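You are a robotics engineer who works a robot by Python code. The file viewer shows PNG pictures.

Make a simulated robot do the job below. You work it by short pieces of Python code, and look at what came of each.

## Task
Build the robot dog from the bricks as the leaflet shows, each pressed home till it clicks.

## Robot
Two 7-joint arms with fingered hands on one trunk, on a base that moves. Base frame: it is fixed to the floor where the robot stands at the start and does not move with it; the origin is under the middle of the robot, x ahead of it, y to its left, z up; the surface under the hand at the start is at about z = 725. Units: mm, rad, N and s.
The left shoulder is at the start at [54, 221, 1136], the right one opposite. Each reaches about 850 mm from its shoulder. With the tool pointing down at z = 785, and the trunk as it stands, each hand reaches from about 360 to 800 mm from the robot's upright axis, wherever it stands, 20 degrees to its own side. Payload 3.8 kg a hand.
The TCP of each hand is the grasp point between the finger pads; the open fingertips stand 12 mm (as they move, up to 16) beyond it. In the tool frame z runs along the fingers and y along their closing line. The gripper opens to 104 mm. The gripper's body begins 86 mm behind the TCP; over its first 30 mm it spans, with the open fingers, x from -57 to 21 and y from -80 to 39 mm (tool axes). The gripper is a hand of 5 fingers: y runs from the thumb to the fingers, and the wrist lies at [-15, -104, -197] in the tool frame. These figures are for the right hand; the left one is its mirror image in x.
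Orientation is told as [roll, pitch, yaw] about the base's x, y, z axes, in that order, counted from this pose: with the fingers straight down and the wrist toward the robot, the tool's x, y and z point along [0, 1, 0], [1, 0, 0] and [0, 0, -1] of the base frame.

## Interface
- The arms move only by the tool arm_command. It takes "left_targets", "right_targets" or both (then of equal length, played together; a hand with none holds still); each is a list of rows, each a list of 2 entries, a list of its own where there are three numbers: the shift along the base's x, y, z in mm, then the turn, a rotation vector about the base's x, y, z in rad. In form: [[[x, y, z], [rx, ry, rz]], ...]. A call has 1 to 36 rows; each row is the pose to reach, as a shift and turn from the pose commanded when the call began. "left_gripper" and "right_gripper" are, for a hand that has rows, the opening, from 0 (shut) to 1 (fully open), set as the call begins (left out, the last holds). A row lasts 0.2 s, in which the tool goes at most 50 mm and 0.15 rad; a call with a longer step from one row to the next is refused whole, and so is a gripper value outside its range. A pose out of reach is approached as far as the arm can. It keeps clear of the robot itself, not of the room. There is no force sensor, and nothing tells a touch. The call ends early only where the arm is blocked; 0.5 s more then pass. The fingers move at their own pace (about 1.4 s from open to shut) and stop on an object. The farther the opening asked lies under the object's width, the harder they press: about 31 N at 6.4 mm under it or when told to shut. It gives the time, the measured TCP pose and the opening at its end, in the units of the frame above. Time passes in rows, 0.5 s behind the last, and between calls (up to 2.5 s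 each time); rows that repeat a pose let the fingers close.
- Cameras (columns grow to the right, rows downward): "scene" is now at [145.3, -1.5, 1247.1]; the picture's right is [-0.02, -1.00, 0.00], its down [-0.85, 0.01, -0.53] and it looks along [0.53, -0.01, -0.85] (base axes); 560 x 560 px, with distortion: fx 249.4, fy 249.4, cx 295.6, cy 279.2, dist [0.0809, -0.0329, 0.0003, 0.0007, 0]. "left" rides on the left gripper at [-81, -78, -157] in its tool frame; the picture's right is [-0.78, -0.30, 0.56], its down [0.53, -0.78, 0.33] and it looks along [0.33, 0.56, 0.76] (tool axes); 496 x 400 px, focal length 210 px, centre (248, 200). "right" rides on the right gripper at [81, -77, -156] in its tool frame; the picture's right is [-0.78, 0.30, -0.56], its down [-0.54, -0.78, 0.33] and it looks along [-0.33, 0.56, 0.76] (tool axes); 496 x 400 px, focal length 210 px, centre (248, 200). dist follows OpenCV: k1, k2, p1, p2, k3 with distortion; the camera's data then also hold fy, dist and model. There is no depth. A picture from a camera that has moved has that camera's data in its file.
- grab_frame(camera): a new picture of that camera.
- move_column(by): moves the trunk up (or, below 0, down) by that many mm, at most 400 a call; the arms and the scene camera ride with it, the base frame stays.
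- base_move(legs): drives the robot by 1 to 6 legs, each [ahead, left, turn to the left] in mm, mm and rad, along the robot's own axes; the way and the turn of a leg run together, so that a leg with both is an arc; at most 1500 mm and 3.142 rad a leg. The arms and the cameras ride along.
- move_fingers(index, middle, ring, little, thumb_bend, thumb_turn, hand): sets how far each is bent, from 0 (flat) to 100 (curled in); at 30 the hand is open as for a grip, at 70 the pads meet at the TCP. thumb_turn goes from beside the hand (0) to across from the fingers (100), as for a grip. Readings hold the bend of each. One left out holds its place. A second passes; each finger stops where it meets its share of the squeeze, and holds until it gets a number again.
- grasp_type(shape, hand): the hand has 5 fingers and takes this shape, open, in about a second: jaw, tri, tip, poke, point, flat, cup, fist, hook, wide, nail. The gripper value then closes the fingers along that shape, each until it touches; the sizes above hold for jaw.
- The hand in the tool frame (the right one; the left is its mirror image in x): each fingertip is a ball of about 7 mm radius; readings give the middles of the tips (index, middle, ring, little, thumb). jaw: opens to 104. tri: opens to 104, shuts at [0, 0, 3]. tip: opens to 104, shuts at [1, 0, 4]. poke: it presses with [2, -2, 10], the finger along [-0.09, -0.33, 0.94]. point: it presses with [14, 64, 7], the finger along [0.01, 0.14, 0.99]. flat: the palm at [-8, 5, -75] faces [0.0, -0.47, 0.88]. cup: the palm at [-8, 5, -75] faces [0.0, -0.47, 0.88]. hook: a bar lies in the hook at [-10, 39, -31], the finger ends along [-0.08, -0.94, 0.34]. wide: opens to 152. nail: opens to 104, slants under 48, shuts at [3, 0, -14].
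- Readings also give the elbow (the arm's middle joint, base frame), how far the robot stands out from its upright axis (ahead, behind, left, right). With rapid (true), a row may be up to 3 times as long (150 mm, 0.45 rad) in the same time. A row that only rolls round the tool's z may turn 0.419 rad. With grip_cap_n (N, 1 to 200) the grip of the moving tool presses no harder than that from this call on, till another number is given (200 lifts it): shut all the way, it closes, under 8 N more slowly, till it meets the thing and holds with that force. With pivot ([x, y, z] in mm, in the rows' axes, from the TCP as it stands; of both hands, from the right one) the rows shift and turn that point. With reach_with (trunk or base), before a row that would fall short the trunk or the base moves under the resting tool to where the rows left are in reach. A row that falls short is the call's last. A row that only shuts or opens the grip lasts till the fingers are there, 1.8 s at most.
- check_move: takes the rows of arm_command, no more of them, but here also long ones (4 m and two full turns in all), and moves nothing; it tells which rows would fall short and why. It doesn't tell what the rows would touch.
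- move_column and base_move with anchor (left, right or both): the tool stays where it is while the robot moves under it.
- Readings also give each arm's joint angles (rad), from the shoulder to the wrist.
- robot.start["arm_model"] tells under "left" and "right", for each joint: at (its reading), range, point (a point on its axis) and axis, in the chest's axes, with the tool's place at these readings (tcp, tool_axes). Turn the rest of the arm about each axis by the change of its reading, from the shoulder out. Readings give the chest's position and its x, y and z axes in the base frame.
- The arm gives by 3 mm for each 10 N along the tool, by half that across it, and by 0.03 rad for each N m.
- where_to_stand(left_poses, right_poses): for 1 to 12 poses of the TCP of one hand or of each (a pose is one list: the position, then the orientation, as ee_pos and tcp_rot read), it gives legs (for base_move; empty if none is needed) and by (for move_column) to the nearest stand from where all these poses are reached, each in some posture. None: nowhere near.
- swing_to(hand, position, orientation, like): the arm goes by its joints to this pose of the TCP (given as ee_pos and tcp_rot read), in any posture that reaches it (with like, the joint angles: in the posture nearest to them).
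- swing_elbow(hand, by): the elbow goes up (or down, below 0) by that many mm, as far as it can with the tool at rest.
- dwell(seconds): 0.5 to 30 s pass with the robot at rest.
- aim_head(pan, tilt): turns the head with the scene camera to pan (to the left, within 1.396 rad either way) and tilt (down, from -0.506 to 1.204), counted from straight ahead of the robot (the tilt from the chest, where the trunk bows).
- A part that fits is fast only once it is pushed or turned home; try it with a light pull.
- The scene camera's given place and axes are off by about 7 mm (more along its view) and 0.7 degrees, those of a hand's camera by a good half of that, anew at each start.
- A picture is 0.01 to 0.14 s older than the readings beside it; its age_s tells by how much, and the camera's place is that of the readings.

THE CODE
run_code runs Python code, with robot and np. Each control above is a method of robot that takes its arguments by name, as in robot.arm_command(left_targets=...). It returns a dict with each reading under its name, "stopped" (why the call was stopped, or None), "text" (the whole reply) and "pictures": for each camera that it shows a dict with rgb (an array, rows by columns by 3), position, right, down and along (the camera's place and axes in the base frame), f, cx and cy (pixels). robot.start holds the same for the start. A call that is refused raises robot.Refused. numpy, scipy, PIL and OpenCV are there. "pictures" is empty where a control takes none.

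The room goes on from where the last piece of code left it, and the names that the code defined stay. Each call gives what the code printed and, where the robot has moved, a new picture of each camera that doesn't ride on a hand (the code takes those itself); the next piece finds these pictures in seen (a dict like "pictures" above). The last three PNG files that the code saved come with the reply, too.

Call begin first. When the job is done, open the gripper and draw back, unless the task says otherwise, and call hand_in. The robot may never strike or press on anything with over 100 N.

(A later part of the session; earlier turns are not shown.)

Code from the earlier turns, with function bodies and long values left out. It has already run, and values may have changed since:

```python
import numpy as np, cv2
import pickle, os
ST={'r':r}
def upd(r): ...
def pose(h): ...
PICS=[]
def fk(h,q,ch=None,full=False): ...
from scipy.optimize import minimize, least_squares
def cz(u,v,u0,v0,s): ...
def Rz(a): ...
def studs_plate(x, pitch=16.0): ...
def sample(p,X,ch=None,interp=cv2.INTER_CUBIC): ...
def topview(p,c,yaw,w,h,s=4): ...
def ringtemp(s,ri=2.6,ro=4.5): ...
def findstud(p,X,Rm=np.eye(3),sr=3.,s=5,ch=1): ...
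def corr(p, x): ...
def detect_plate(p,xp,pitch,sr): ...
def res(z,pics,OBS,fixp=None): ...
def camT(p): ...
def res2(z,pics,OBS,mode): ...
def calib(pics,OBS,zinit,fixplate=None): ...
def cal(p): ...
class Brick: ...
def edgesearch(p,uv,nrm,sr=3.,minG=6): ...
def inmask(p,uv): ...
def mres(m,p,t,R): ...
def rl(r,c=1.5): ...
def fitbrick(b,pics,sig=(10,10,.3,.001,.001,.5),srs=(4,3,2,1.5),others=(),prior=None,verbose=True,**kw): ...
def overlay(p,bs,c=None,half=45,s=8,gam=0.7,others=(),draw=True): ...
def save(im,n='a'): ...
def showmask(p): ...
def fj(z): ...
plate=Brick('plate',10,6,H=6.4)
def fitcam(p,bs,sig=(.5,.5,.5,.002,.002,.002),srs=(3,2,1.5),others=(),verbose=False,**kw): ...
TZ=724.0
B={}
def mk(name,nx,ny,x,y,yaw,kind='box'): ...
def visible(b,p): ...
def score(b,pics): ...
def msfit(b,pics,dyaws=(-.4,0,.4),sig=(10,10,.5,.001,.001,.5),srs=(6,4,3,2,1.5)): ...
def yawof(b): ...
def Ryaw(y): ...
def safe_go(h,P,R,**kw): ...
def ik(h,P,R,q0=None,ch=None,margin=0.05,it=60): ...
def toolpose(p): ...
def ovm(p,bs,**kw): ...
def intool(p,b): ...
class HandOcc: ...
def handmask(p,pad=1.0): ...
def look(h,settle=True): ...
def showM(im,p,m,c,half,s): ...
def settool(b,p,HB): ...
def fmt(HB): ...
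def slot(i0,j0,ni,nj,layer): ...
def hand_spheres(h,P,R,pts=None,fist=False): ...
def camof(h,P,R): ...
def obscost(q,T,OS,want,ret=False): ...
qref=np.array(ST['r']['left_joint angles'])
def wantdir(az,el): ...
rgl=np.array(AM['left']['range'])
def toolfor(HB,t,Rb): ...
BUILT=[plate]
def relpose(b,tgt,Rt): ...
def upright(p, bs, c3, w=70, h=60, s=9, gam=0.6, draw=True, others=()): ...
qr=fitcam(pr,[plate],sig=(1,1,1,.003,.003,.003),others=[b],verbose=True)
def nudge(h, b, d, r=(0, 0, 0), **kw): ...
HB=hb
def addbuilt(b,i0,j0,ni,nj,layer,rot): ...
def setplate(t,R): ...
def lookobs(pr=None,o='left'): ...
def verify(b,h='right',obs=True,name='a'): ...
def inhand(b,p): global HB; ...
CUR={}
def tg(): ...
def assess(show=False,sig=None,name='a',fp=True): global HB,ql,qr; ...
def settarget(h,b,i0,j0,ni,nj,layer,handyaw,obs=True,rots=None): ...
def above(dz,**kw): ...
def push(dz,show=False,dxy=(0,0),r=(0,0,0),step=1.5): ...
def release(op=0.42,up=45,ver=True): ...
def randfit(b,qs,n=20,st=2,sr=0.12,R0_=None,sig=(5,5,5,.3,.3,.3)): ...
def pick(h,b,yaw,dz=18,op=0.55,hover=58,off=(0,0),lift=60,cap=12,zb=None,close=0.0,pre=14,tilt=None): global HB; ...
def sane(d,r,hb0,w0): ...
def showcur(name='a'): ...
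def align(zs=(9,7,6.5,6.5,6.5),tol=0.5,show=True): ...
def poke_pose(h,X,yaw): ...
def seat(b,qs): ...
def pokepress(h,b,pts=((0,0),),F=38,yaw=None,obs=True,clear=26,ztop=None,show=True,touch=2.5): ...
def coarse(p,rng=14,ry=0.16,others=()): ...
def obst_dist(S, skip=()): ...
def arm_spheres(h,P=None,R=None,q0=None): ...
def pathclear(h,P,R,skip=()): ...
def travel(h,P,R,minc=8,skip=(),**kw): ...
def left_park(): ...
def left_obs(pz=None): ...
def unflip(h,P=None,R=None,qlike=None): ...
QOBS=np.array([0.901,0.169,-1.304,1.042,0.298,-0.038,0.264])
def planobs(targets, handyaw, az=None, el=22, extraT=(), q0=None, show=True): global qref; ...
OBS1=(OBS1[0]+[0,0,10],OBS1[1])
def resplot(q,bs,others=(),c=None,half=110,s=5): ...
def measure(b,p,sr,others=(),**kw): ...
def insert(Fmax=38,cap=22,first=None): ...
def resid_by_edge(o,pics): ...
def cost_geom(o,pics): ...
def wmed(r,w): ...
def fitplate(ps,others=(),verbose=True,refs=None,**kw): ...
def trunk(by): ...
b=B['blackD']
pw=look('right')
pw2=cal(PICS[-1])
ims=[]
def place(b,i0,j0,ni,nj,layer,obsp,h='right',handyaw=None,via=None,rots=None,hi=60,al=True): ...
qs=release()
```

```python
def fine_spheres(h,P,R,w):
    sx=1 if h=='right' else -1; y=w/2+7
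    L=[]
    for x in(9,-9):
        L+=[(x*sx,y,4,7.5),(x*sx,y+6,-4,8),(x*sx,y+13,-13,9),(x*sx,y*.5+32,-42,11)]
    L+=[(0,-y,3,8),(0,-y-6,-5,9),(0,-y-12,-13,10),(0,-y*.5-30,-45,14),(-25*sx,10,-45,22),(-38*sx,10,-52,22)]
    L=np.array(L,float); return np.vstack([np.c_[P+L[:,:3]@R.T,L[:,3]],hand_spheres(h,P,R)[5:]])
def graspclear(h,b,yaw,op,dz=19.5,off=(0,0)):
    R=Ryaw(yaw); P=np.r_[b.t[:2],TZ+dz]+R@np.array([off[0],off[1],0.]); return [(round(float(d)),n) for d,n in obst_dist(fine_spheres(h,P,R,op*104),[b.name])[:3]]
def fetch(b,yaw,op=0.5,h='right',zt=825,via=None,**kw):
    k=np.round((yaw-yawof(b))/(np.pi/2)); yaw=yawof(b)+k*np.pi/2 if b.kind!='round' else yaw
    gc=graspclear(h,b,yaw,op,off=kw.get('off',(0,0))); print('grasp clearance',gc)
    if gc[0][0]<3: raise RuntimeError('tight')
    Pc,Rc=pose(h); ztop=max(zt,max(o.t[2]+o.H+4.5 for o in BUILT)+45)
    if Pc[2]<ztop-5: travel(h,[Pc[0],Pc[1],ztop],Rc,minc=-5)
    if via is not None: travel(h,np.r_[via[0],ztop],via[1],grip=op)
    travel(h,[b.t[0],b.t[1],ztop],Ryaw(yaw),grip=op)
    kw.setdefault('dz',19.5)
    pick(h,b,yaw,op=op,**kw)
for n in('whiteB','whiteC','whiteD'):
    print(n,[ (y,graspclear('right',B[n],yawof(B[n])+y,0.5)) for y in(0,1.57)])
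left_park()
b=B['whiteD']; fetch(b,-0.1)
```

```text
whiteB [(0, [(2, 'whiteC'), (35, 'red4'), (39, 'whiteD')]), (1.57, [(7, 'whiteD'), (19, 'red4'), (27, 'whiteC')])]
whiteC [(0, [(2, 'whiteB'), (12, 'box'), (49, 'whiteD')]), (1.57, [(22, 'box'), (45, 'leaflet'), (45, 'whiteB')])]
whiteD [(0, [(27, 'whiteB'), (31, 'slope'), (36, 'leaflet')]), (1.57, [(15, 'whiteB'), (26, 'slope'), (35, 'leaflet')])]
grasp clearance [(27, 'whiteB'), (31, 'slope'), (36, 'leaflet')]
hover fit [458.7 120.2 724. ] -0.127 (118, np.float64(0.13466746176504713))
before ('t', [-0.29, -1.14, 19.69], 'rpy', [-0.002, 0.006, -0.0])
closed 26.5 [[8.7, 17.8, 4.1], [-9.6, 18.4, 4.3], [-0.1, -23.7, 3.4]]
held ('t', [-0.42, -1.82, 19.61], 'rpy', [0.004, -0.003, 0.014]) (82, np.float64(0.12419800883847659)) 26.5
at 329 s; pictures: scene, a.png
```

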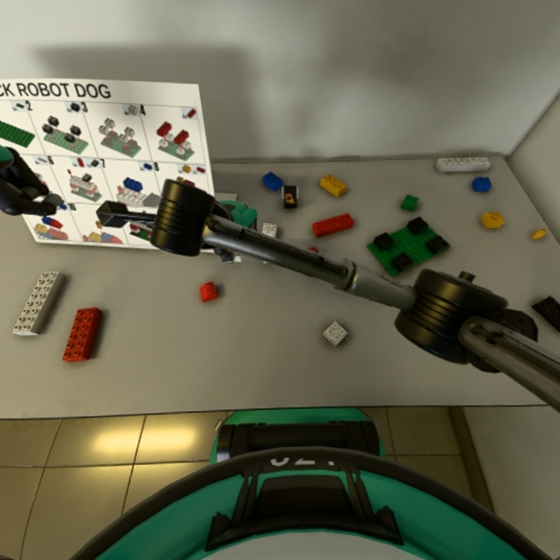

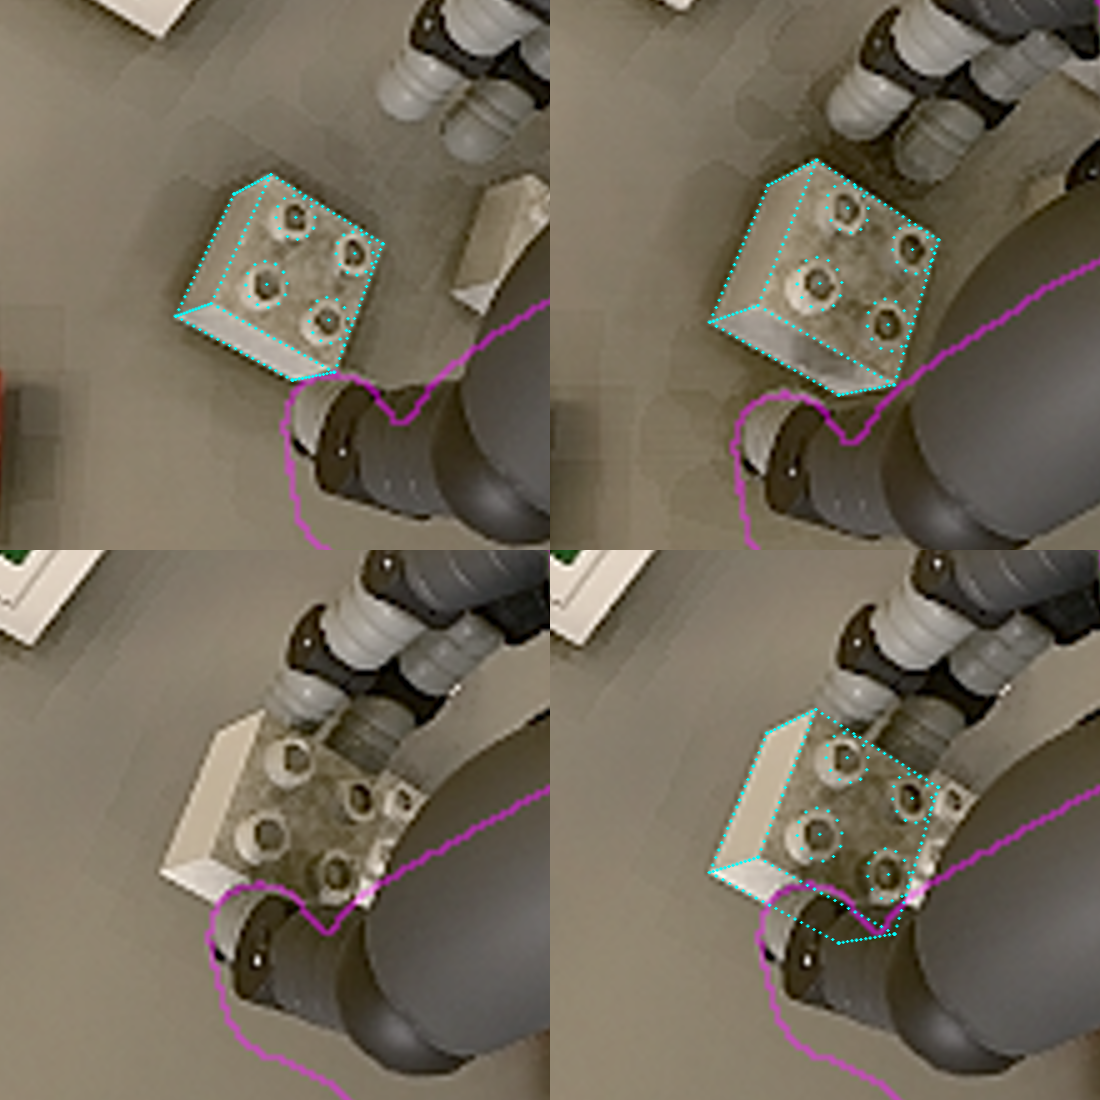

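```python
OBS2=(OBS1[0]+[0,0,12],OBS1[1])
place(b,7,4,2,2,1,OBS2)
os.replace('a.png','c.png')
insert()
qs=release()
```

```text
seat tool pose [ 560.1 -290.9  769.3] [-0.004  0.003  0.453]
coarse [22.99  1.    0.   -0.01]
plate [ 509.2 -264.5  724.1] -1.1044 [(739, 0.11)]
held ('t', [-0.38, -1.83, 19.69], 'rpy', [-0.003, 0.017, 0.022]) (84, np.float64(0.1367619866467919)) 26.1
off [ 1.46  0.89 16.76] rot [ 0.01  -0.005  0.01 ] | hand [-0.5 -1.5 19.9] | q 167 0.13 [(673, 0.12), (412, 0.14)] | z 785.4 786.4 w 26.1 pl [ 509.3 -265. ] -1.104
off [-0.42  0.25  8.91] rot [0.008 0.    0.002] | hand [-0.4 -1.6 19.8] | q 167 0.19 [(662, 0.1), (424, 0.13)] | z 780.2 778.5 w 26.1 pl [ 509.5 -264.8] -1.103
off [ 0.49 -0.2   7.43] rot [0.004 0.002 0.003] | hand [-0.4 -1.5 19.8] | q 160 0.19 [(648, 0.1), (418, 0.14)] | z 777.3 776.9 w 26.1 pl [ 509.3 -264.8] -1.104
off [-0.19  0.4   5.9 ] rot [0.003 0.003 0.004] | hand [-0.5 -1.5 19.9] | q 162 0.17 [(645, 0.11), (420, 0.13)] | z 775.8 775.5 w 26.1 pl [ 509.5 -264.8] -1.104
off [0.07 0.21 3.31] rot [0.    0.01  0.007] | hand [-0.5 -1.4 19.9] | q 162 0.17 [(626, 0.11), (402, 0.11)] | z 772.4 773.0 w 26.1 pl [ 509.5 -264.7] -1.104
   force ~ 2.7 N
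off [-0.01  0.25  2.98] rot [0.003 0.008 0.01 ] | hand [-0.6 -1.4 19.5] | q 158 0.15 [(662, 0.11), (402, 0.11)] | z 771.7 772.2 w 26.8 pl [ 509.1 -264.5] -1.105
   force ~ 8.5 N
off [0.1  0.28 2.56] rot [0.003 0.009 0.013] | hand [-0.1 -1.5 19.1] | q 168 0.13 [(656, 0.12), (405, 0.12)] | z 771.2 771.4 w 23.4 pl [ 509.2 -264.5] -1.105
   force ~ 16.0 N
off [ 0.13  0.29 -0.01] rot [0.005 0.007 0.014] | hand [-0.2 -1.6 19.2] | q 170 0.17 [(624, 0.1), (405, 0.12)] | z 769.2 769.0 w 23.7 pl [ 508.9 -264.3] -1.106
   force ~ 17.8 N
off [ 0.09  0.22 -0.14] rot [0.007 0.011 0.01 ] | hand [-0.7 -1.6 18.8] | q 152 0.18 [(625, 0.11), (400, 0.1)] | z 768.9 768.4 w 24.1 pl [ 509.9 -263.8] -1.107
   force ~ 25.9 N
off [ 0.13  0.37 -0.14] rot [0.012 0.009 0.012] | hand [-0.7 -1.5 18.5] | q 145 0.18 [(644, 0.12), (399, 0.12)] | z 767.9 768.1 w 24.5 pl [ 509.8 -263.6] -1.11
   force ~ 34.9 N
off [ 0.12  0.31 -0.13] rot [0.01  0.007 0.01 ] | hand [-0.7 -1.8 18.3] | q 147 0.16 [(666, 0.12), (430, 0.12)] | z 767.8 767.9 w 24.7 pl [ 509.9 -263.5] -1.111
   force ~ 38.4 N
[[8.3, 16.7, 4.8], [-8.8, 18.3, 2.6], [0.0, -23.6, 2.5]]
plate [ 508.3 -263.3  724.1] -1.1175 [(702, 0.09), (425, 0.1)]
whiteD seat off [0.05 0.04 0.07] [0.013 0.001 0.005] (199, np.float64(0.1928524737922607))
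at 357 s; pictures: scene, c.png, b.png, a.png
```

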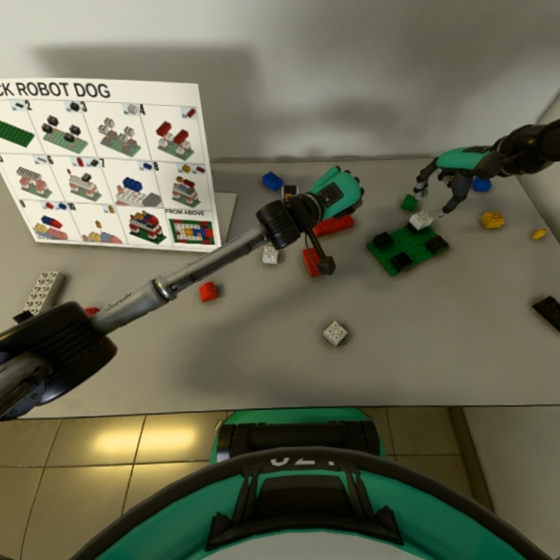

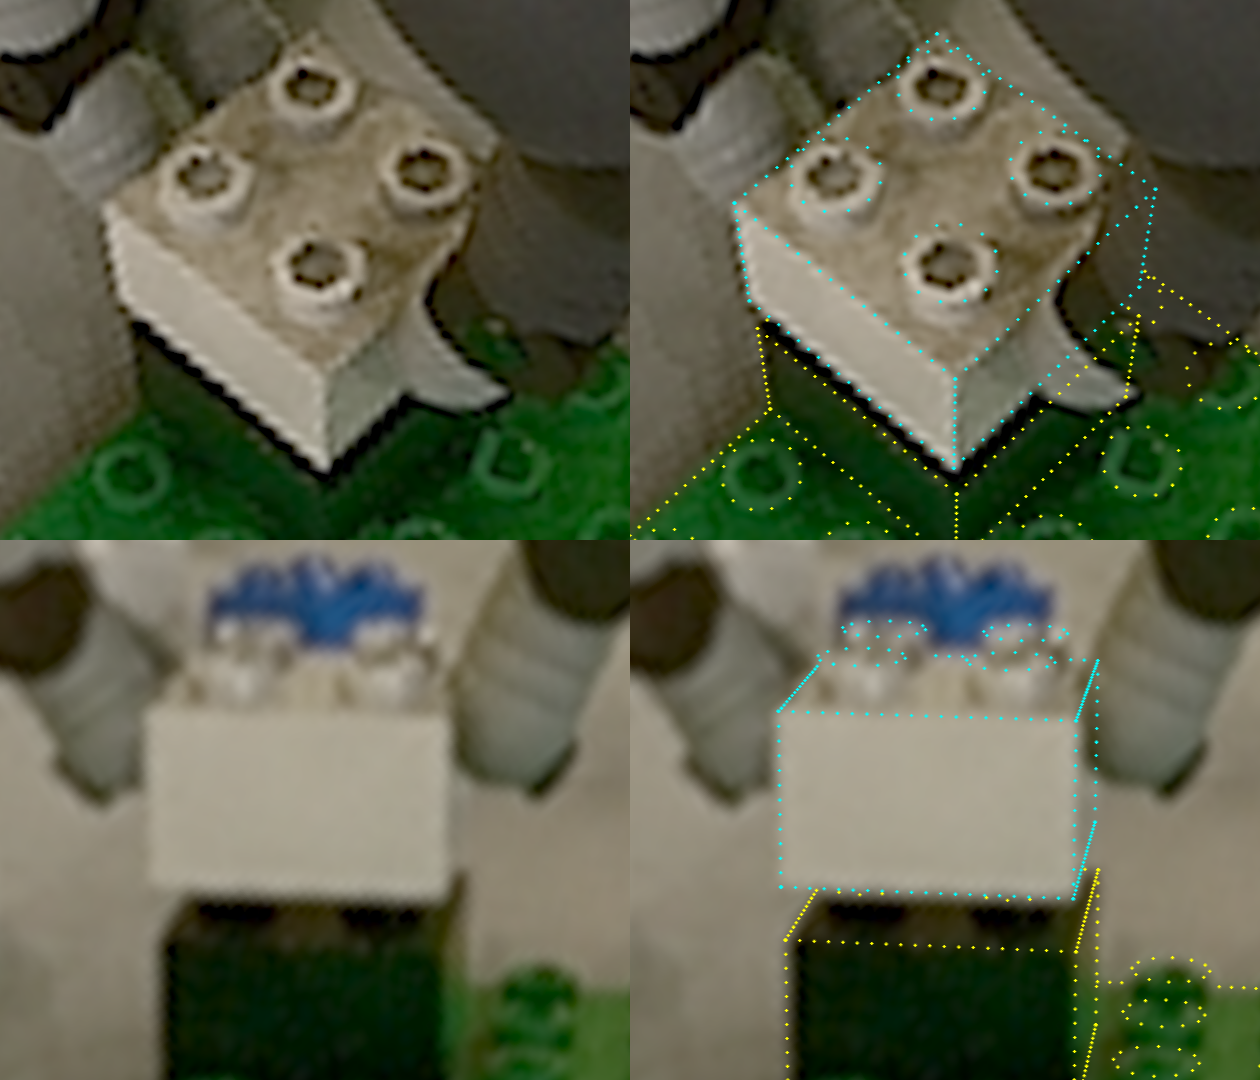

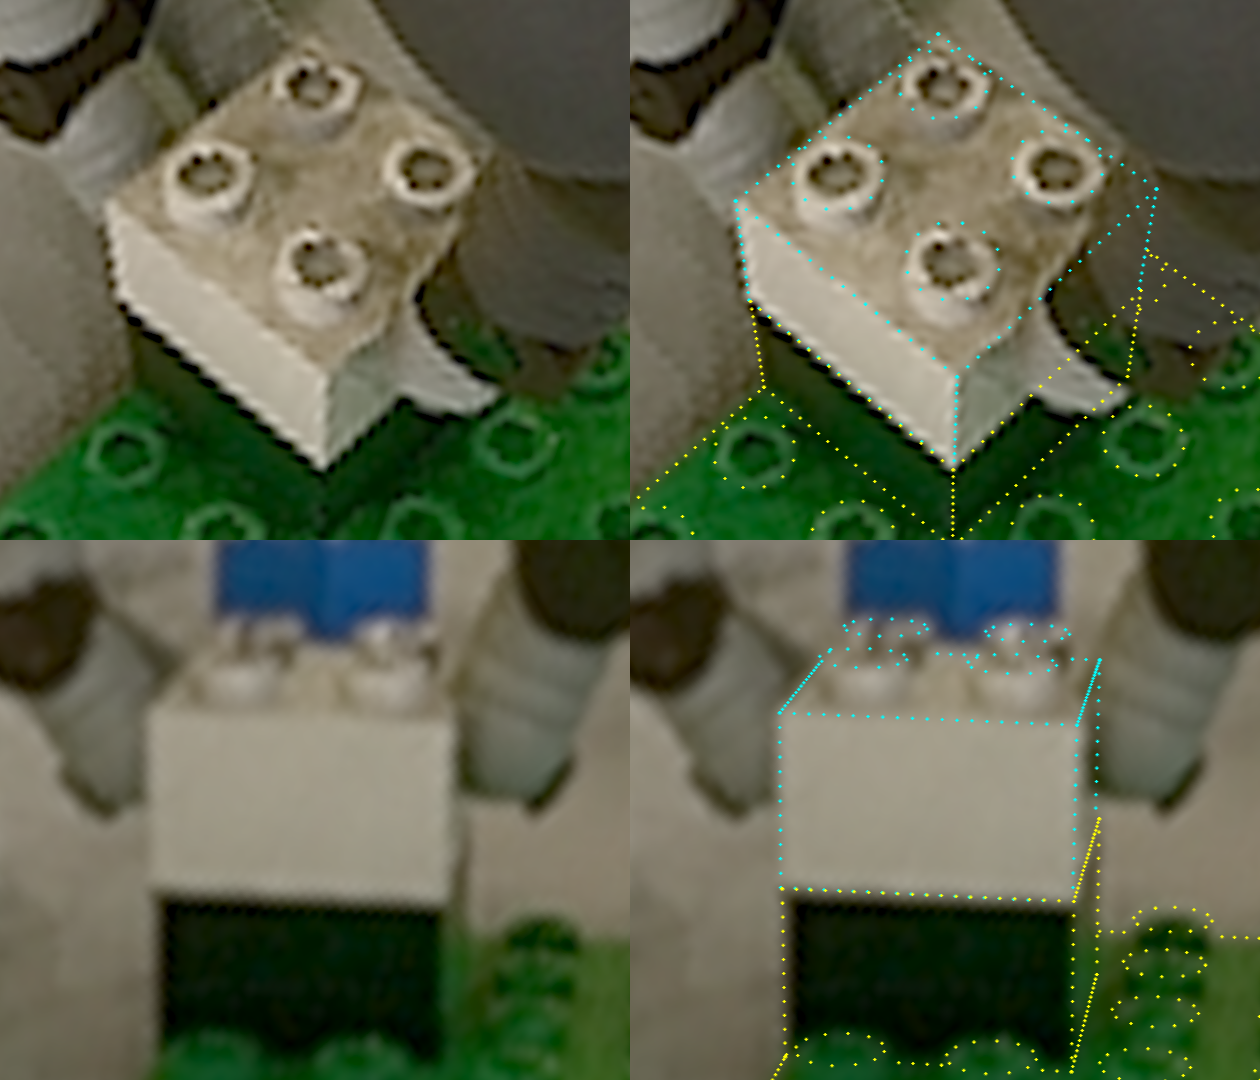

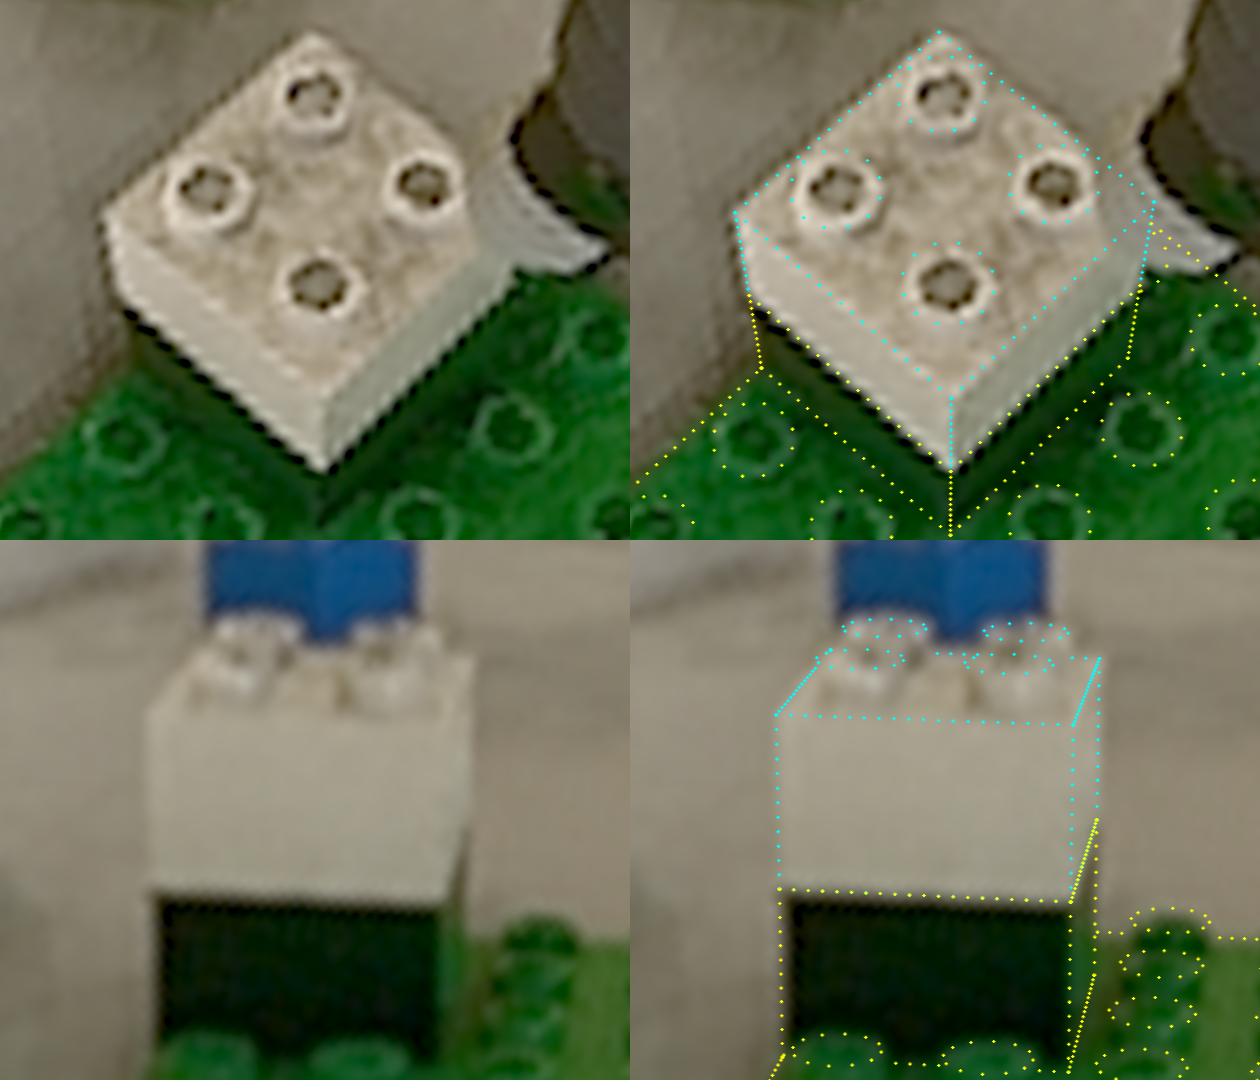

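```python
_save=save; MEM={}
def save(im,n='a'): MEM[n]=np.clip(im,0,255).astype(np.uint8); MEM['last']=MEM[n]
def show(im=None,n='a',f=0.6):
    im=MEM['last'] if im is None else im
    _save(cv2.resize(np.clip(im,0,255).astype(np.uint8),None,fx=f,fy=f,interpolation=cv2.INTER_AREA) if f!=1 else im,n)
import contextlib,io
@contextlib.contextmanager
def guard():
    try: yield
    except Exception as e:
        print('ERROR',repr(e)[:600]); show(f=.8); raise
    else: show()
def assess_print(d,r): print('off',d.round(2),'rot',r.round(3),'q',round(CUR['b'].q[1],2),'hand',HB[0].round(1),'w',ST['r'][CUR['h']+'_width'])
_assess=assess
def assess(*a,**k):
    with contextlib.redirect_stdout(io.StringIO()): d,r=_assess(*a,**k)
    print('off',d.round(2),'rot',r.round(3),'q',round(CUR['b'].q[1],2),qr['q'][1],'hand',HB[0].round(1),'w',ST['r'][CUR['h']+'_width']); return d,r
with guard():
    left_park()
    b=B['whiteB']; fetch(b,1.44,op=0.48)
    place(b,7,0,2,2,1,OBS2); insert(); qs=release()
```

```text
grasp clearance [(20, 'red4'), (27, 'whiteC'), (62, 'leaflet')]
hover fit [489.7  52.  724.1] -0.134 (117, np.float64(0.20431061918128535))
before ('t', [0.03, 0.27, 19.6], 'rpy', [-0.003, -0.003, -1.571])
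closed 25.3 [[9.3, 17.5, 3.8], [-9.2, 18.6, 3.2], [-0.2, -24.1, 2.5]]
held ('t', [-0.56, -1.52, 19.66], 'rpy', [0.008, -0.019, -1.52]) (85, np.float64(0.10540134417820218)) 25.3
seat tool pose [ 502.1 -319.6  769.4] [0.019 0.009 0.402]
coarse [18.96 -1.    1.   -0.  ]
plate [ 509.6 -262.5  724.1] -1.1169 [(760, 0.09)]
held ('t', [-0.5, -2.14, 19.67], 'rpy', [-0.014, -0.011, -1.518]) (85, np.float64(0.15722711471684675)) 24.5
off [ 1.54  1.26 14.87] rot [ 0.001  0.013 -0.017] q 0.2 0.09 hand [-0.2 -2.1 19.5] w 25.0
off [ 0.76 -0.18  9.88] rot [-0.003 -0.002  0.016] q 0.15 0.1 hand [-0.7 -2.2 19.4] w 24.9
off [0.37 0.29 6.73] rot [-0.004 -0.001  0.008] q 0.15 0.1 hand [-0.6 -2.3 19.2] w 24.9
off [-0.11 -0.08  3.51] rot [-0.004  0.001  0.009] q 0.18 0.1 hand [-0.8 -2.2 19.2] w 24.9
   force ~ 3.5 N
off [-0.07 -0.08  3.36] rot [-0.006  0.006  0.009] q 0.2 0.09 hand [-0.5 -2.3 18.8] w 25.0
   force ~ 9.8 N
off [-0.1   0.02  2.74] rot [-0.017 -0.006  0.011] q 0.16 0.12 hand [-0.4 -2.1 18.3] w 22.8
   force ~ 16.1 N
off [ 0.01 -0.03  0.34] rot [-0.019  0.003  0.01 ] q 0.18 0.1 hand [-0.1 -2.  18.5] w 23.1
   force ~ 18.7 N
off [-0.07  0.1   0.07] rot [-0.005  0.006  0.012] q 0.22 0.09 hand [-0.1 -2.2 17.9] w 24.3
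   force ~ 26.0 N
off [ 0.01 -0.03  0.15] rot [-0.005  0.001  0.009] q 0.22 0.1 hand [ 0.  -3.  17.4] w 24.3
   force ~ 34.7 N
off [-0.09 -0.03  0.24] rot [-0.004  0.003  0.007] q 0.24 0.1 hand [ 0.1 -3.2 17.1] w 24.4
   force ~ 38.1 N
[[10.6, 16.2, 4.1], [-8.0, 16.8, 2.8], [-0.3, -24.3, 2.3]]
plate [ 511.8 -263.   724.1] -1.0953 [(723, 0.1), (487, 0.12)]
whiteB seat off [-0.05 -0.09  0.18] [-0.018  0.005  0.01 ] (199, np.float64(0.19687559785213626))
at 401 s; pictures: scene, a.png
```

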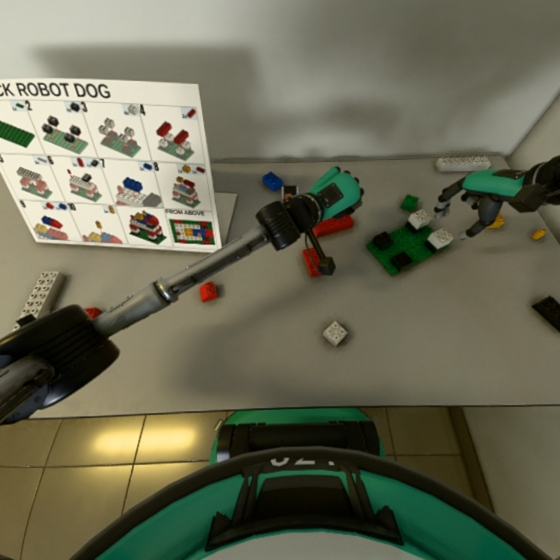

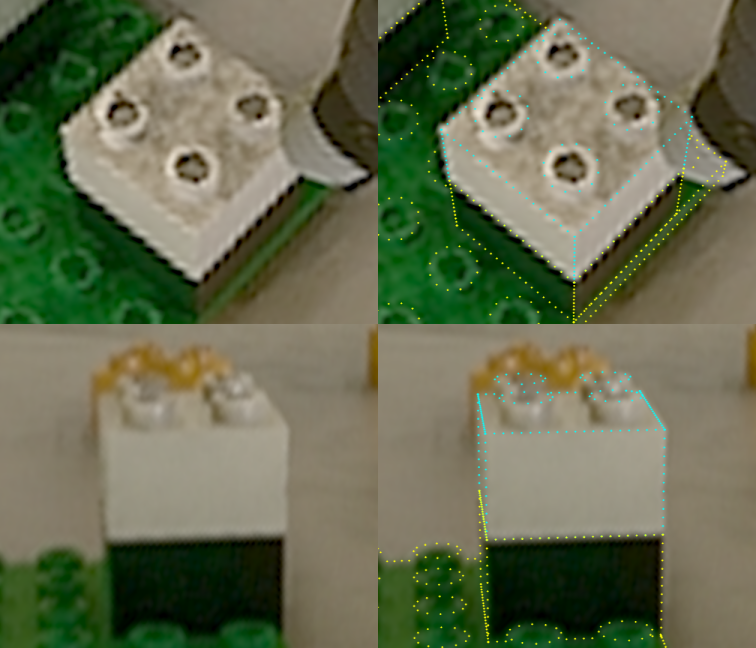

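```python
with guard():
    left_park()
    b=B['whiteC']; fetch(b,1.47,op=0.48,zt=840)
    place(b,1,4,2,2,1,OBS2); insert(); qs=release()
```

```text
grasp clearance [(22, 'box'), (46, 'leaflet'), (51, 'red6a')]
hover fit [559.8  56.4 724. ] -0.095 (109, np.float64(0.13704110047617318))
before ('t', [-0.19, -0.11, 18.64], 'rpy', [-0.001, -0.003, -1.569])
closed 27.6 [[8.3, 18.4, 4.2], [-8.8, 17.8, 4.7], [-0.2, -23.2, 3.8]]
held ('t', [0.17, -1.82, 18.74], 'rpy', [-0.008, 0.01, -1.598]) (80, np.float64(0.07655192112740442)) 27.6
seat tool pose [ 519.8 -204.9  768.5] [-0.01  -0.008  0.503]
coarse [19.32 -2.    0.   -0.  ]
plate [ 511.4 -261.5  724.1] -1.0937 [(716, 0.12)]
held ('t', [0.02, -1.93, 18.86], 'rpy', [-0.006, 0.009, -1.596]) (82, np.float64(0.13267107575174697)) 27.6
left at [577.5, -121.4, 847.5] [0.461, -0.609, -1.17] err [ 4.5 -0.   0.6] [ 0.009 -0.005 -0.003] w 96.3
off [-0.24  1.28 16.23] rot [ 0.    -0.002  0.016] q 0.16 0.16 hand [-0.1 -1.5 19.3] w 26.4
off [-0.85  0.65  9.03] rot [ 0.001 -0.001 -0.004] q 0.17 0.17 hand [ 0.1 -1.5 19.4] w 26.5
off [-0.   -0.37  7.28] rot [ 0.001  0.    -0.005] q 0.12 0.16 hand [ 0.2 -1.5 19.3] w 26.5
off [-0.5  -0.12  3.9 ] rot [0.001 0.003 0.002] q 0.14 0.18 hand [ 0.3 -1.5 18.9] w 26.6
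   force ~ 3.4 N
off [-0.09  0.06  3.29] rot [ 0.008 -0.003  0.004] q 0.17 0.15 hand [ 0.1 -1.4 18.7] w 26.9
   force ~ 8.9 N
off [-0.12  0.09  2.99] rot [ 0.004 -0.004  0.001] q 0.12 0.18 hand [-0.3 -1.4 18.4] w 24.8
   force ~ 16.9 N
off [0.04 0.11 0.17] rot [ 0.008  0.004 -0.001] q 0.15 0.18 hand [-0.1 -1.3 18.5] w 24.9
   force ~ 17.7 N
off [0.01 0.15 0.12] rot [0.011 0.005 0.003] q 0.18 0.17 hand [-0.  -1.5 17.9] w 25.1
   force ~ 25.6 N
off [0.   0.14 0.14] rot [0.011 0.005 0.003] q 0.18 0.18 hand [ 0.4 -1.8 17.6] w 24.8
   force ~ 34.7 N
off [0.02 0.13 0.22] rot [0.011 0.003 0.004] q 0.16 0.16 hand [ 0.3 -2.  17.3] w 24.9
   force ~ 38.3 N
[[9.2, 18.0, 3.4], [-8.3, 17.7, 4.0], [1.6, -22.7, 3.0]]
plate [ 511.9 -262.2  724.1] -1.0935 [(672, 0.13), (545, 0.13)]
whiteC seat off [-0.06 -0.1   0.38] [ 0.007  0.002 -0.009] (206, np.float64(0.14874333531925454))
at 444 s; pictures: scene, a.png
```

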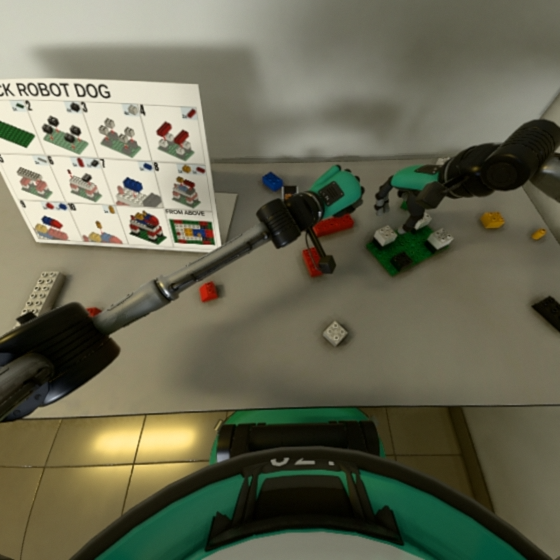

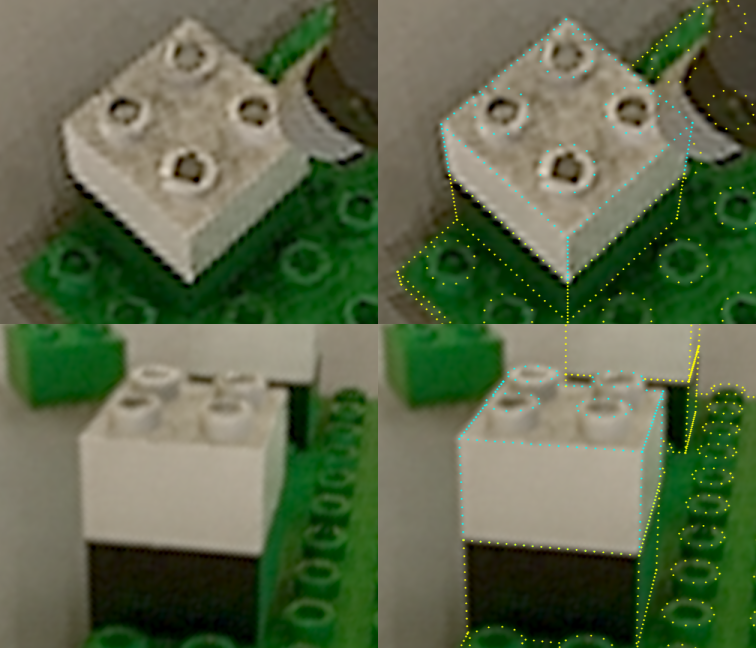

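```python
with guard():
    left_park()
    trunk(80)
    b=B['whiteA']
    travel('right',[430,-200,850],Ryaw(0.6),grip=0.5)
    travel('right',[350,-100,810],Ryaw(0.8))
    travel('right',[b.t[0],b.t[1],TZ+62],Ryaw(0.8))
    p=look('right'); msfit(b,[p],sig=(10,10,.2,.001,.001,.5)); save(ovm(p,[b],half=70,s=6))
    pick('right',b,0.8,dz=19.5,op=0.5)
    travel('right',[350,-100,810],Ryaw(0.8),skip=[b.name])
    place(b,1,0,2,2,1,OBS2); insert(); qs=release()
```

```text
[-1.8, -0.2, 1192.3] [0.9951, 0.0, -0.0989] [-265.0, 192.0] [519.6, -202.6, 888.4] [421.5, 340.7, 1008.0]
whiteA 1 [304.3 -76.  724. ] 0.742 score 151 122 0.13
hover fit [304.9 -75.1 724. ] 0.749 (116, np.float64(0.14696358797993167))
before ('t', [-0.24, 0.31, 19.02], 'rpy', [-0.002, -0.008, 0.004])
closed 27.8 [[8.7, 19.8, 3.6], [-8.7, 20.8, 3.2], [0.6, -20.8, 3.6]]
held ('t', [-0.24, 0.74, 19.05], 'rpy', [0.003, 0.007, 0.023]) (81, np.float64(0.09442865182337262)) 27.8
seat tool pose [ 460.5 -234.4  768.8] [-0.003 -0.007  0.454]
coarse [ 8.08 -1.   -2.   -0.01]
plate [ 512.1 -262.9  724.1] -1.0931 [(537, 0.14)]
held ('t', [-0.13, 0.6, 19.05], 'rpy', [-0.001, 0.007, 0.022]) (83, np.float64(0.1466017502336811)) 27.8
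off [ 0.4   1.03 16.32] rot [-0.005  0.006  0.   ] q 0.16 0.12 hand [ 0.1  0.5 18.8] w 27.8
off [-0.4  -0.13  9.28] rot [-0.007  0.012 -0.004] q 0.16 0.11 hand [ 0.3  0.4 18.6] w 27.8
off [-0.17  0.01  6.85] rot [-0.006  0.009 -0.005] q 0.13 0.16 hand [ 0.2  0.4 18.7] w 27.8
off [-0.43 -0.04  3.43] rot [-0.005  0.013 -0.001] q 0.15 0.21 hand [ 0.   0.6 18.7] w 27.8
   force ~ 3.2 N
off [-0.55 -0.02  3.14] rot [-0.005  0.015 -0.004] q 0.19 0.2 hand [-0.   0.4 18.4] w 28.0
   force ~ 9.3 N
off [-0.37 -0.07  2.81] rot [0.004 0.005 0.   ] q 0.2 0.21 hand [-0.2  0.2 18.2] w 26.1
   force ~ 17.6 N
off [ 0.04 -0.04  0.26] rot [-0.004  0.002  0.01 ] q 0.18 0.12 hand [ 0.2 -0.3 17.8] w 26.0
   force ~ 18.0 N
off [0.04 0.01 0.26] rot [-0.003  0.002  0.007] q 0.2 0.08 hand [ 0.1 -0.4 17.6] w 26.0
   force ~ 27.1 N
off [0.03 0.03 0.22] rot [-0.002  0.005  0.011] q 0.2 0.09 hand [ 0.1 -0.6 17. ] w 25.3
   force ~ 35.1 N
off [ 0.03 -0.03  0.22] rot [-0.002  0.004  0.011] q 0.2 0.11 hand [ 0.2 -0.6 16.9] w 25.3
   force ~ 38.5 N
[[8.9, 18.5, 3.9], [-9.7, 18.5, 3.0], [0.2, -20.8, 2.9]]
plate [ 512.2 -261.8  724.1] -1.1035 [(479, 0.1), (589, 0.17)]
whiteA seat off [0.04 0.02 0.31] [-0.008  0.006  0.01 ] (202, np.float64(0.2161123160940862))
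at 489 s; pictures: scene, a.png
```

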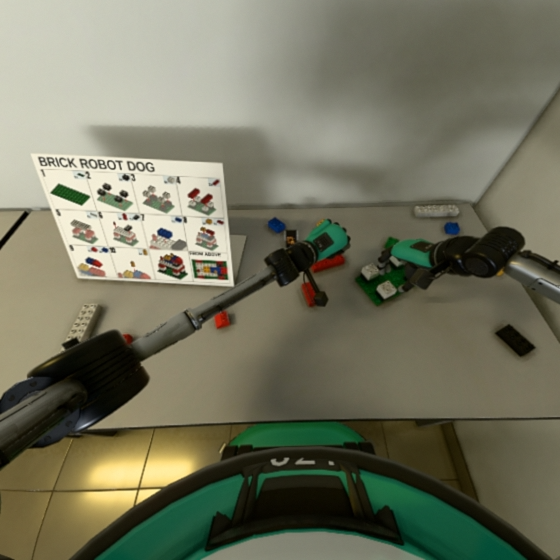

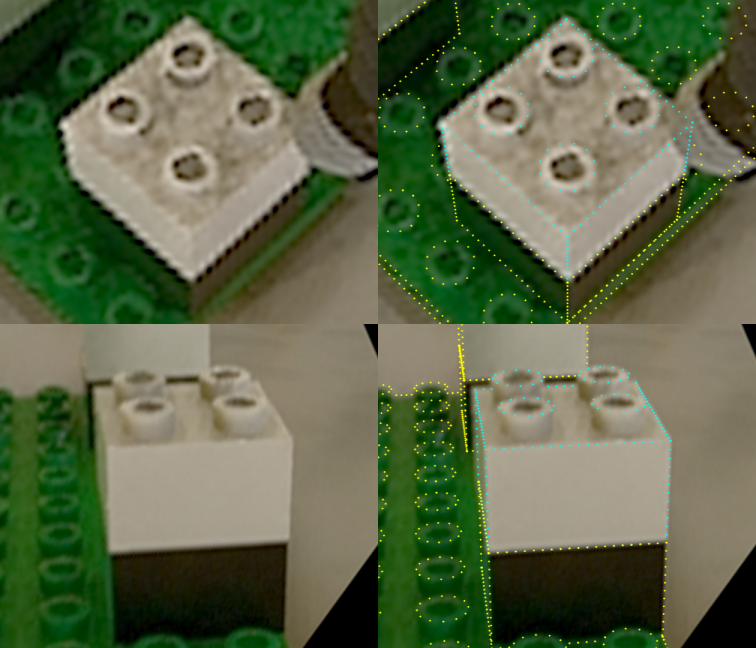

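```python
for t in (slot(7,0,2,6,2),slot(1,0,2,6,2)):
    for h in('right','left'):
        for y in (yawof(plate),yawof(plate)+np.pi):
            q,e,pts=ik(h,t+[0,0,19.5],Ryaw(y),margin=0.1); print(h,t.round(),round(y,2),round(e,3),q.round(2),'elbow',pts[3].round())
def planobs(targets,handyaw,az=None,el=22,half=(18,22),q0=None,n=1):
    global qref
    az=np.degrees(yawof(plate))+180 if az is None else az
    OS=[]
    for t in targets:
        for dz in(0,45):
            P=t+[0,0,20+dz]; q,e,pts=ik('right',P,Ryaw(handyaw),margin=.1); OS.append(hand_spheres('right',P,Ryaw(handyaw),pts))
    OS=np.vstack(OS+[np.r_[640,3,755,45]]+[np.r_[o.W(np.array([x,0,10])),26] for o in BUILT[1:] for x in np.arange(-o.nx*8+16,o.nx*8-15,16)])
    T=np.array([np.mean(targets,0)+[0,0,10]]+[t+plate.R@[x,y,z] for t in targets for x in(-half[0],half[0]) for y in(-half[1],half[1]) for z in(-3,32)]+[slot(i,j,1,1,0) for i,j in((0,5),(9,0),(9,5),(1,0))])
    qref=QOBS if q0 is None else q0
    def cost(q): return obscost(q,T,OS,wantdir(az,el))+0.1*((q-qref)**2).sum()
    best=None
    for k in range(n):
        o=minimize(cost,qref+np.random.randn(7)*.2*(k>0),method='SLSQP',bounds=[(a_+.25,b_-.25) for a_,b_ in rgl],options={'maxiter':100})
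        if best is None or o.fun<best.fun: best=o
    print({k:np.array(v).tolist() for k,v in obscost(best.x,T,OS,wantdir(az,el),True).items()})
    return fk('left',best.x)
OBS3=planobs([slot(7,0,2,6,2),slot(1,0,2,6,2)],yawof(plate),half=(18,50),n=3)
```

```text
right [ 534. -305.  769.] -1.1 0.0 [ 0.5   0.47 -0.48  1.57 -0.06 -1.68  1.44] elbow [ 169. -340.  956.]
right [ 534. -305.  769.] 2.04 0.0 [ 1.15  0.49 -0.91  0.49  1.55 -1.71 -2.15] elbow [ 281. -337. 1074.]
left [ 534. -305.  769.] -1.1 0.445 [ 1.17 -0.3  -1.49  0.57  1.12 -0.63 -0.07] elbow [ 286.  107. 1081.]
left [ 534. -305.  769.] 2.04 0.951 [ 1.25 -0.3  -1.34  0.68  1.   -1.53  2.9 ] elbow [ 296.  107. 1109.]
right [ 491. -219.  769.] -1.1 0.001 [ 0.43  0.34 -0.56  1.72 -0.2  -1.84  1.53] elbow [ 153. -303.  934.]
right [ 491. -219.  769.] 2.04 0.0 [ 0.92  0.64 -0.89  1.11  1.62 -1.59 -1.77] elbow [ 234. -377. 1037.]
left [ 491. -219.  769.] -1.1 0.001 [ 1.16 -0.12 -1.49  0.97  1.07 -0.76  0.01] elbow [ 291.  157. 1054.]
left [ 491. -219.  769.] 2.04 0.611 [ 1.23 -0.3  -1.39  0.71  1.04 -1.69  2.9 ] elbow [ 272.  109. 1052.]
{'P': [589.0, -177.0, 782.0], 'rpy': [0.12, -0.79, -0.98], 'dist': 199.0, 'az': 120.0, 'el': 14.0, 'cl': 30.0, 'tb': 45.0, 'sd': 9.0, 'uv': [351.0, 149.0], 'q': [0.82, 0.02, -1.2, 0.84, 0.35, 0.22, 0.26]}
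at 489 s; pictures: none, as the robot has not moved
```

```python
OBS3=(OBS3[0]+[0,10,15],OBS3[1])
with guard():
    left_park()
    b=B['red6a']; fetch(b,0.32,op=0.5,zt=840)
    MEM['pick']=MEM['last']
    place(b,7,0,2,6,2,OBS3,handyaw=yawof(plate),via=([540,-200],Ryaw(-0.4)))
    print(ST['r']['right_joint angles'])
show(MEM['pick'],'b',.5); show(f=.9)
```

```text
grasp clearance [(41, 'box'), (53, 'plate'), (56, 'red4')]
hover fit [572.6 -96.3 723.9] -1.241 (169, np.float64(0.14155777636125902))
before ('t', [-0.53, -0.07, 19.11], 'rpy', [0.009, -0.007, -1.574])
closed 25.9 [[9.4, 17.4, 3.9], [-8.5, 19.5, 3.9], [-0.2, -23.0, 2.7]]
held ('t', [-0.58, -0.99, 19.16], 'rpy', [0.003, -0.013, -1.561]) (130, np.float64(0.07475883307219106)) 26.4
seat tool pose [ 534.5 -305.4  788.1] [ 0.013  0.003 -1.114]
coarse [17.08 -1.    1.   -0.01]
plate [ 512.9 -261.1  724.1] -1.1031 [(1031, 0.12)]
held ('t', [-0.46, -1.31, 19.0], 'rpy', [0.001, -0.005, -1.56]) (133, np.float64(0.16624758435766762)) 26.8
off [-1.19  2.12 17.11] rot [-0.001  0.008 -0.002] q 0.24 0.11 hand [-0.1 -1.8 18.2] w 26.8
off [-0.44  0.05  9.65] rot [-0.015 -0.001  0.014] q 0.27 0.12 hand [-0.2 -2.  18.1] w 27.0
off [0.72 0.3  7.19] rot [-0.    -0.008  0.014] q 0.22 0.1 hand [-0.1 -1.7 18.2] w 26.2
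off [-0.25  0.54  5.93] rot [ 0.008 -0.01  -0.031] q 0.23 0.11 hand [ 0.2 -1.6 18.6] w 25.3
off [0.38 0.31 6.72] rot [ 0.004 -0.003 -0.012] q 0.23 0.11 hand [ 0.4 -1.7 18.4] w 25.3
off [ 0.43 -0.24  5.89] rot [-0.004  0.013  0.003] q 0.29 0.13 hand [ 0.3 -1.5 18.6] w 25.1
ERROR RuntimeError("['width']")
Traceback (most recent call last):
  File "code74", line 7, in <module>
    place(b,7,0,2,6,2,OBS3,handyaw=yawof(plate),via=([540,-200],Ryaw(-0.4)))
    ~~~~~^^^^^^^^^^^^^^^^^^^^^^^^^^^^^^^^^^^^^^^^^^^^^^^^^^^^^^^^^^^^^^^^^^^
  File "code66", line 17, in place
    if al: align()
           ~~~~~^^
  File "code45", line 22, in align
    d,r=assess(); sane(d,r,hb0,w0)
                  ~~~~^^^^^^^^^^^^
  File "code45", line 10, in sane
    if bad: showcur(); raise RuntimeError(str(bad))
                       ^^^^^^^^^^^^^^^^^^^^^^^^^^^^
RuntimeError: ['width']
at 523 s; pictures: scene, a.png
```

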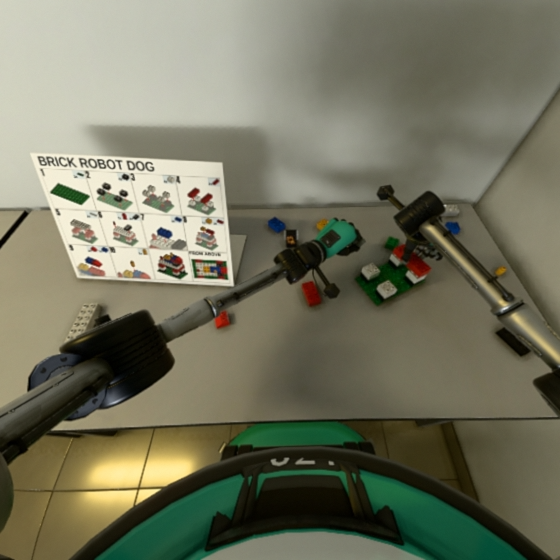

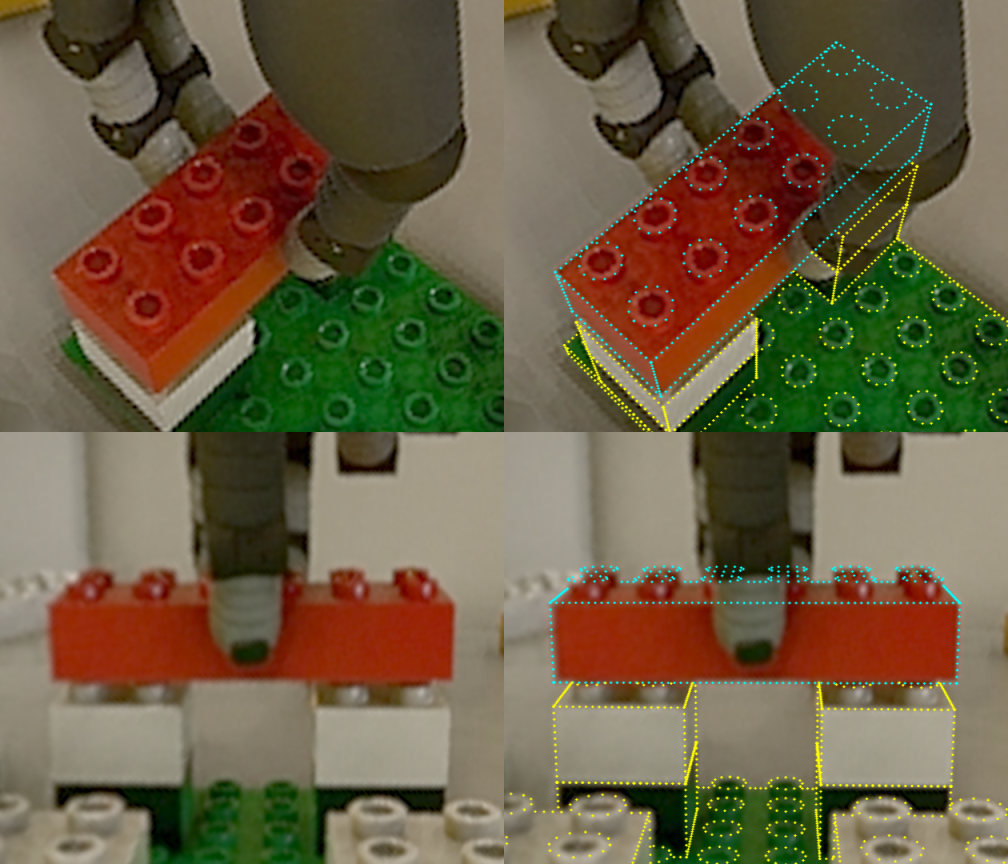

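```python
def sane(d,r,hb0,w0):
    b,h=CUR['b'],CUR['h']; bad=[]
    if b.q[1]>0.45: bad.append('brick fit')
    if qr['q'][1]>0.35: bad.append('plate fit')
    if np.linalg.norm(HB[0]-hb0[0])>2.5: bad.append('moved in hand')
    if abs(ST['r'][h+'_width']-w0)>2.8: bad.append('width')
    if np.hypot(*d[:2])>5: bad.append('far')
    if bad: showcur(); raise RuntimeError(str(bad))
def arm0():
    d,r=assess(); CUR['d']=d; CUR['r']=r; CUR['z0']=toolpose(qr)[0][2]; CUR['cmd']=0.; return d,r
with guard():
    d,r=arm0()
    assert np.hypot(*d[:2])<0.7 and abs(r[2])<0.015
    insert(Fmax=48)
```

```text
off [ 0.39 -0.23  5.83] rot [-0.004  0.016  0.004] q 0.28 0.11 hand [ 0.3 -1.5 18.6] w 25.1
off [-0.3   0.28  3.69] rot [0.001 0.027 0.007] q 0.35 0.12 hand [ 0.3 -1.7 18.2] w 25.0
   force ~ 2.8 N
off [-0.31  0.29  3.44] rot [0.002 0.025 0.005] q 0.32 0.12 hand [ 0.2 -1.8 18. ] w 25.3
   force ~ 9.4 N
off [-0.27  0.23  3.13] rot [0.001 0.018 0.005] q 0.36 0.13 hand [ 0.2 -2.1 17.8] w 22.4
   force ~ 17.9 N
off [-0.31  0.32  3.03] rot [0.003 0.019 0.006] q 0.31 0.12 hand [ 0.2 -2.2 17.5] w 22.5
   force ~ 26.3 N
off [0.04 0.1  1.45] rot [-0.03   0.002  0.001] q 0.24 0.11 hand [-0.5 -1.9 17.1] w 23.4
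   force ~ 30.0 N
off [-0.08  0.14  0.12] rot [-0.002  0.009 -0.001] q 0.2 0.12 hand [-0.3 -2.2 16.7] w 23.9
   force ~ 34.0 N
off [-0.09  0.11  0.05] rot [-0.001  0.005 -0.002] q 0.22 0.1 hand [-0.4 -2.3 16.2] w 24.0
   force ~ 42.3 N
off [-0.08  0.11  0.04] rot [-0.     0.005 -0.002] q 0.25 0.12 hand [-0.6 -2.4 16.1] w 24.0
   force ~ 48.5 N
[[8.5, 16.9, 4.0], [-8.8, 17.2, 3.1], [0.6, -22.7, 4.2]]
at 534 s; pictures: scene, a.png
```

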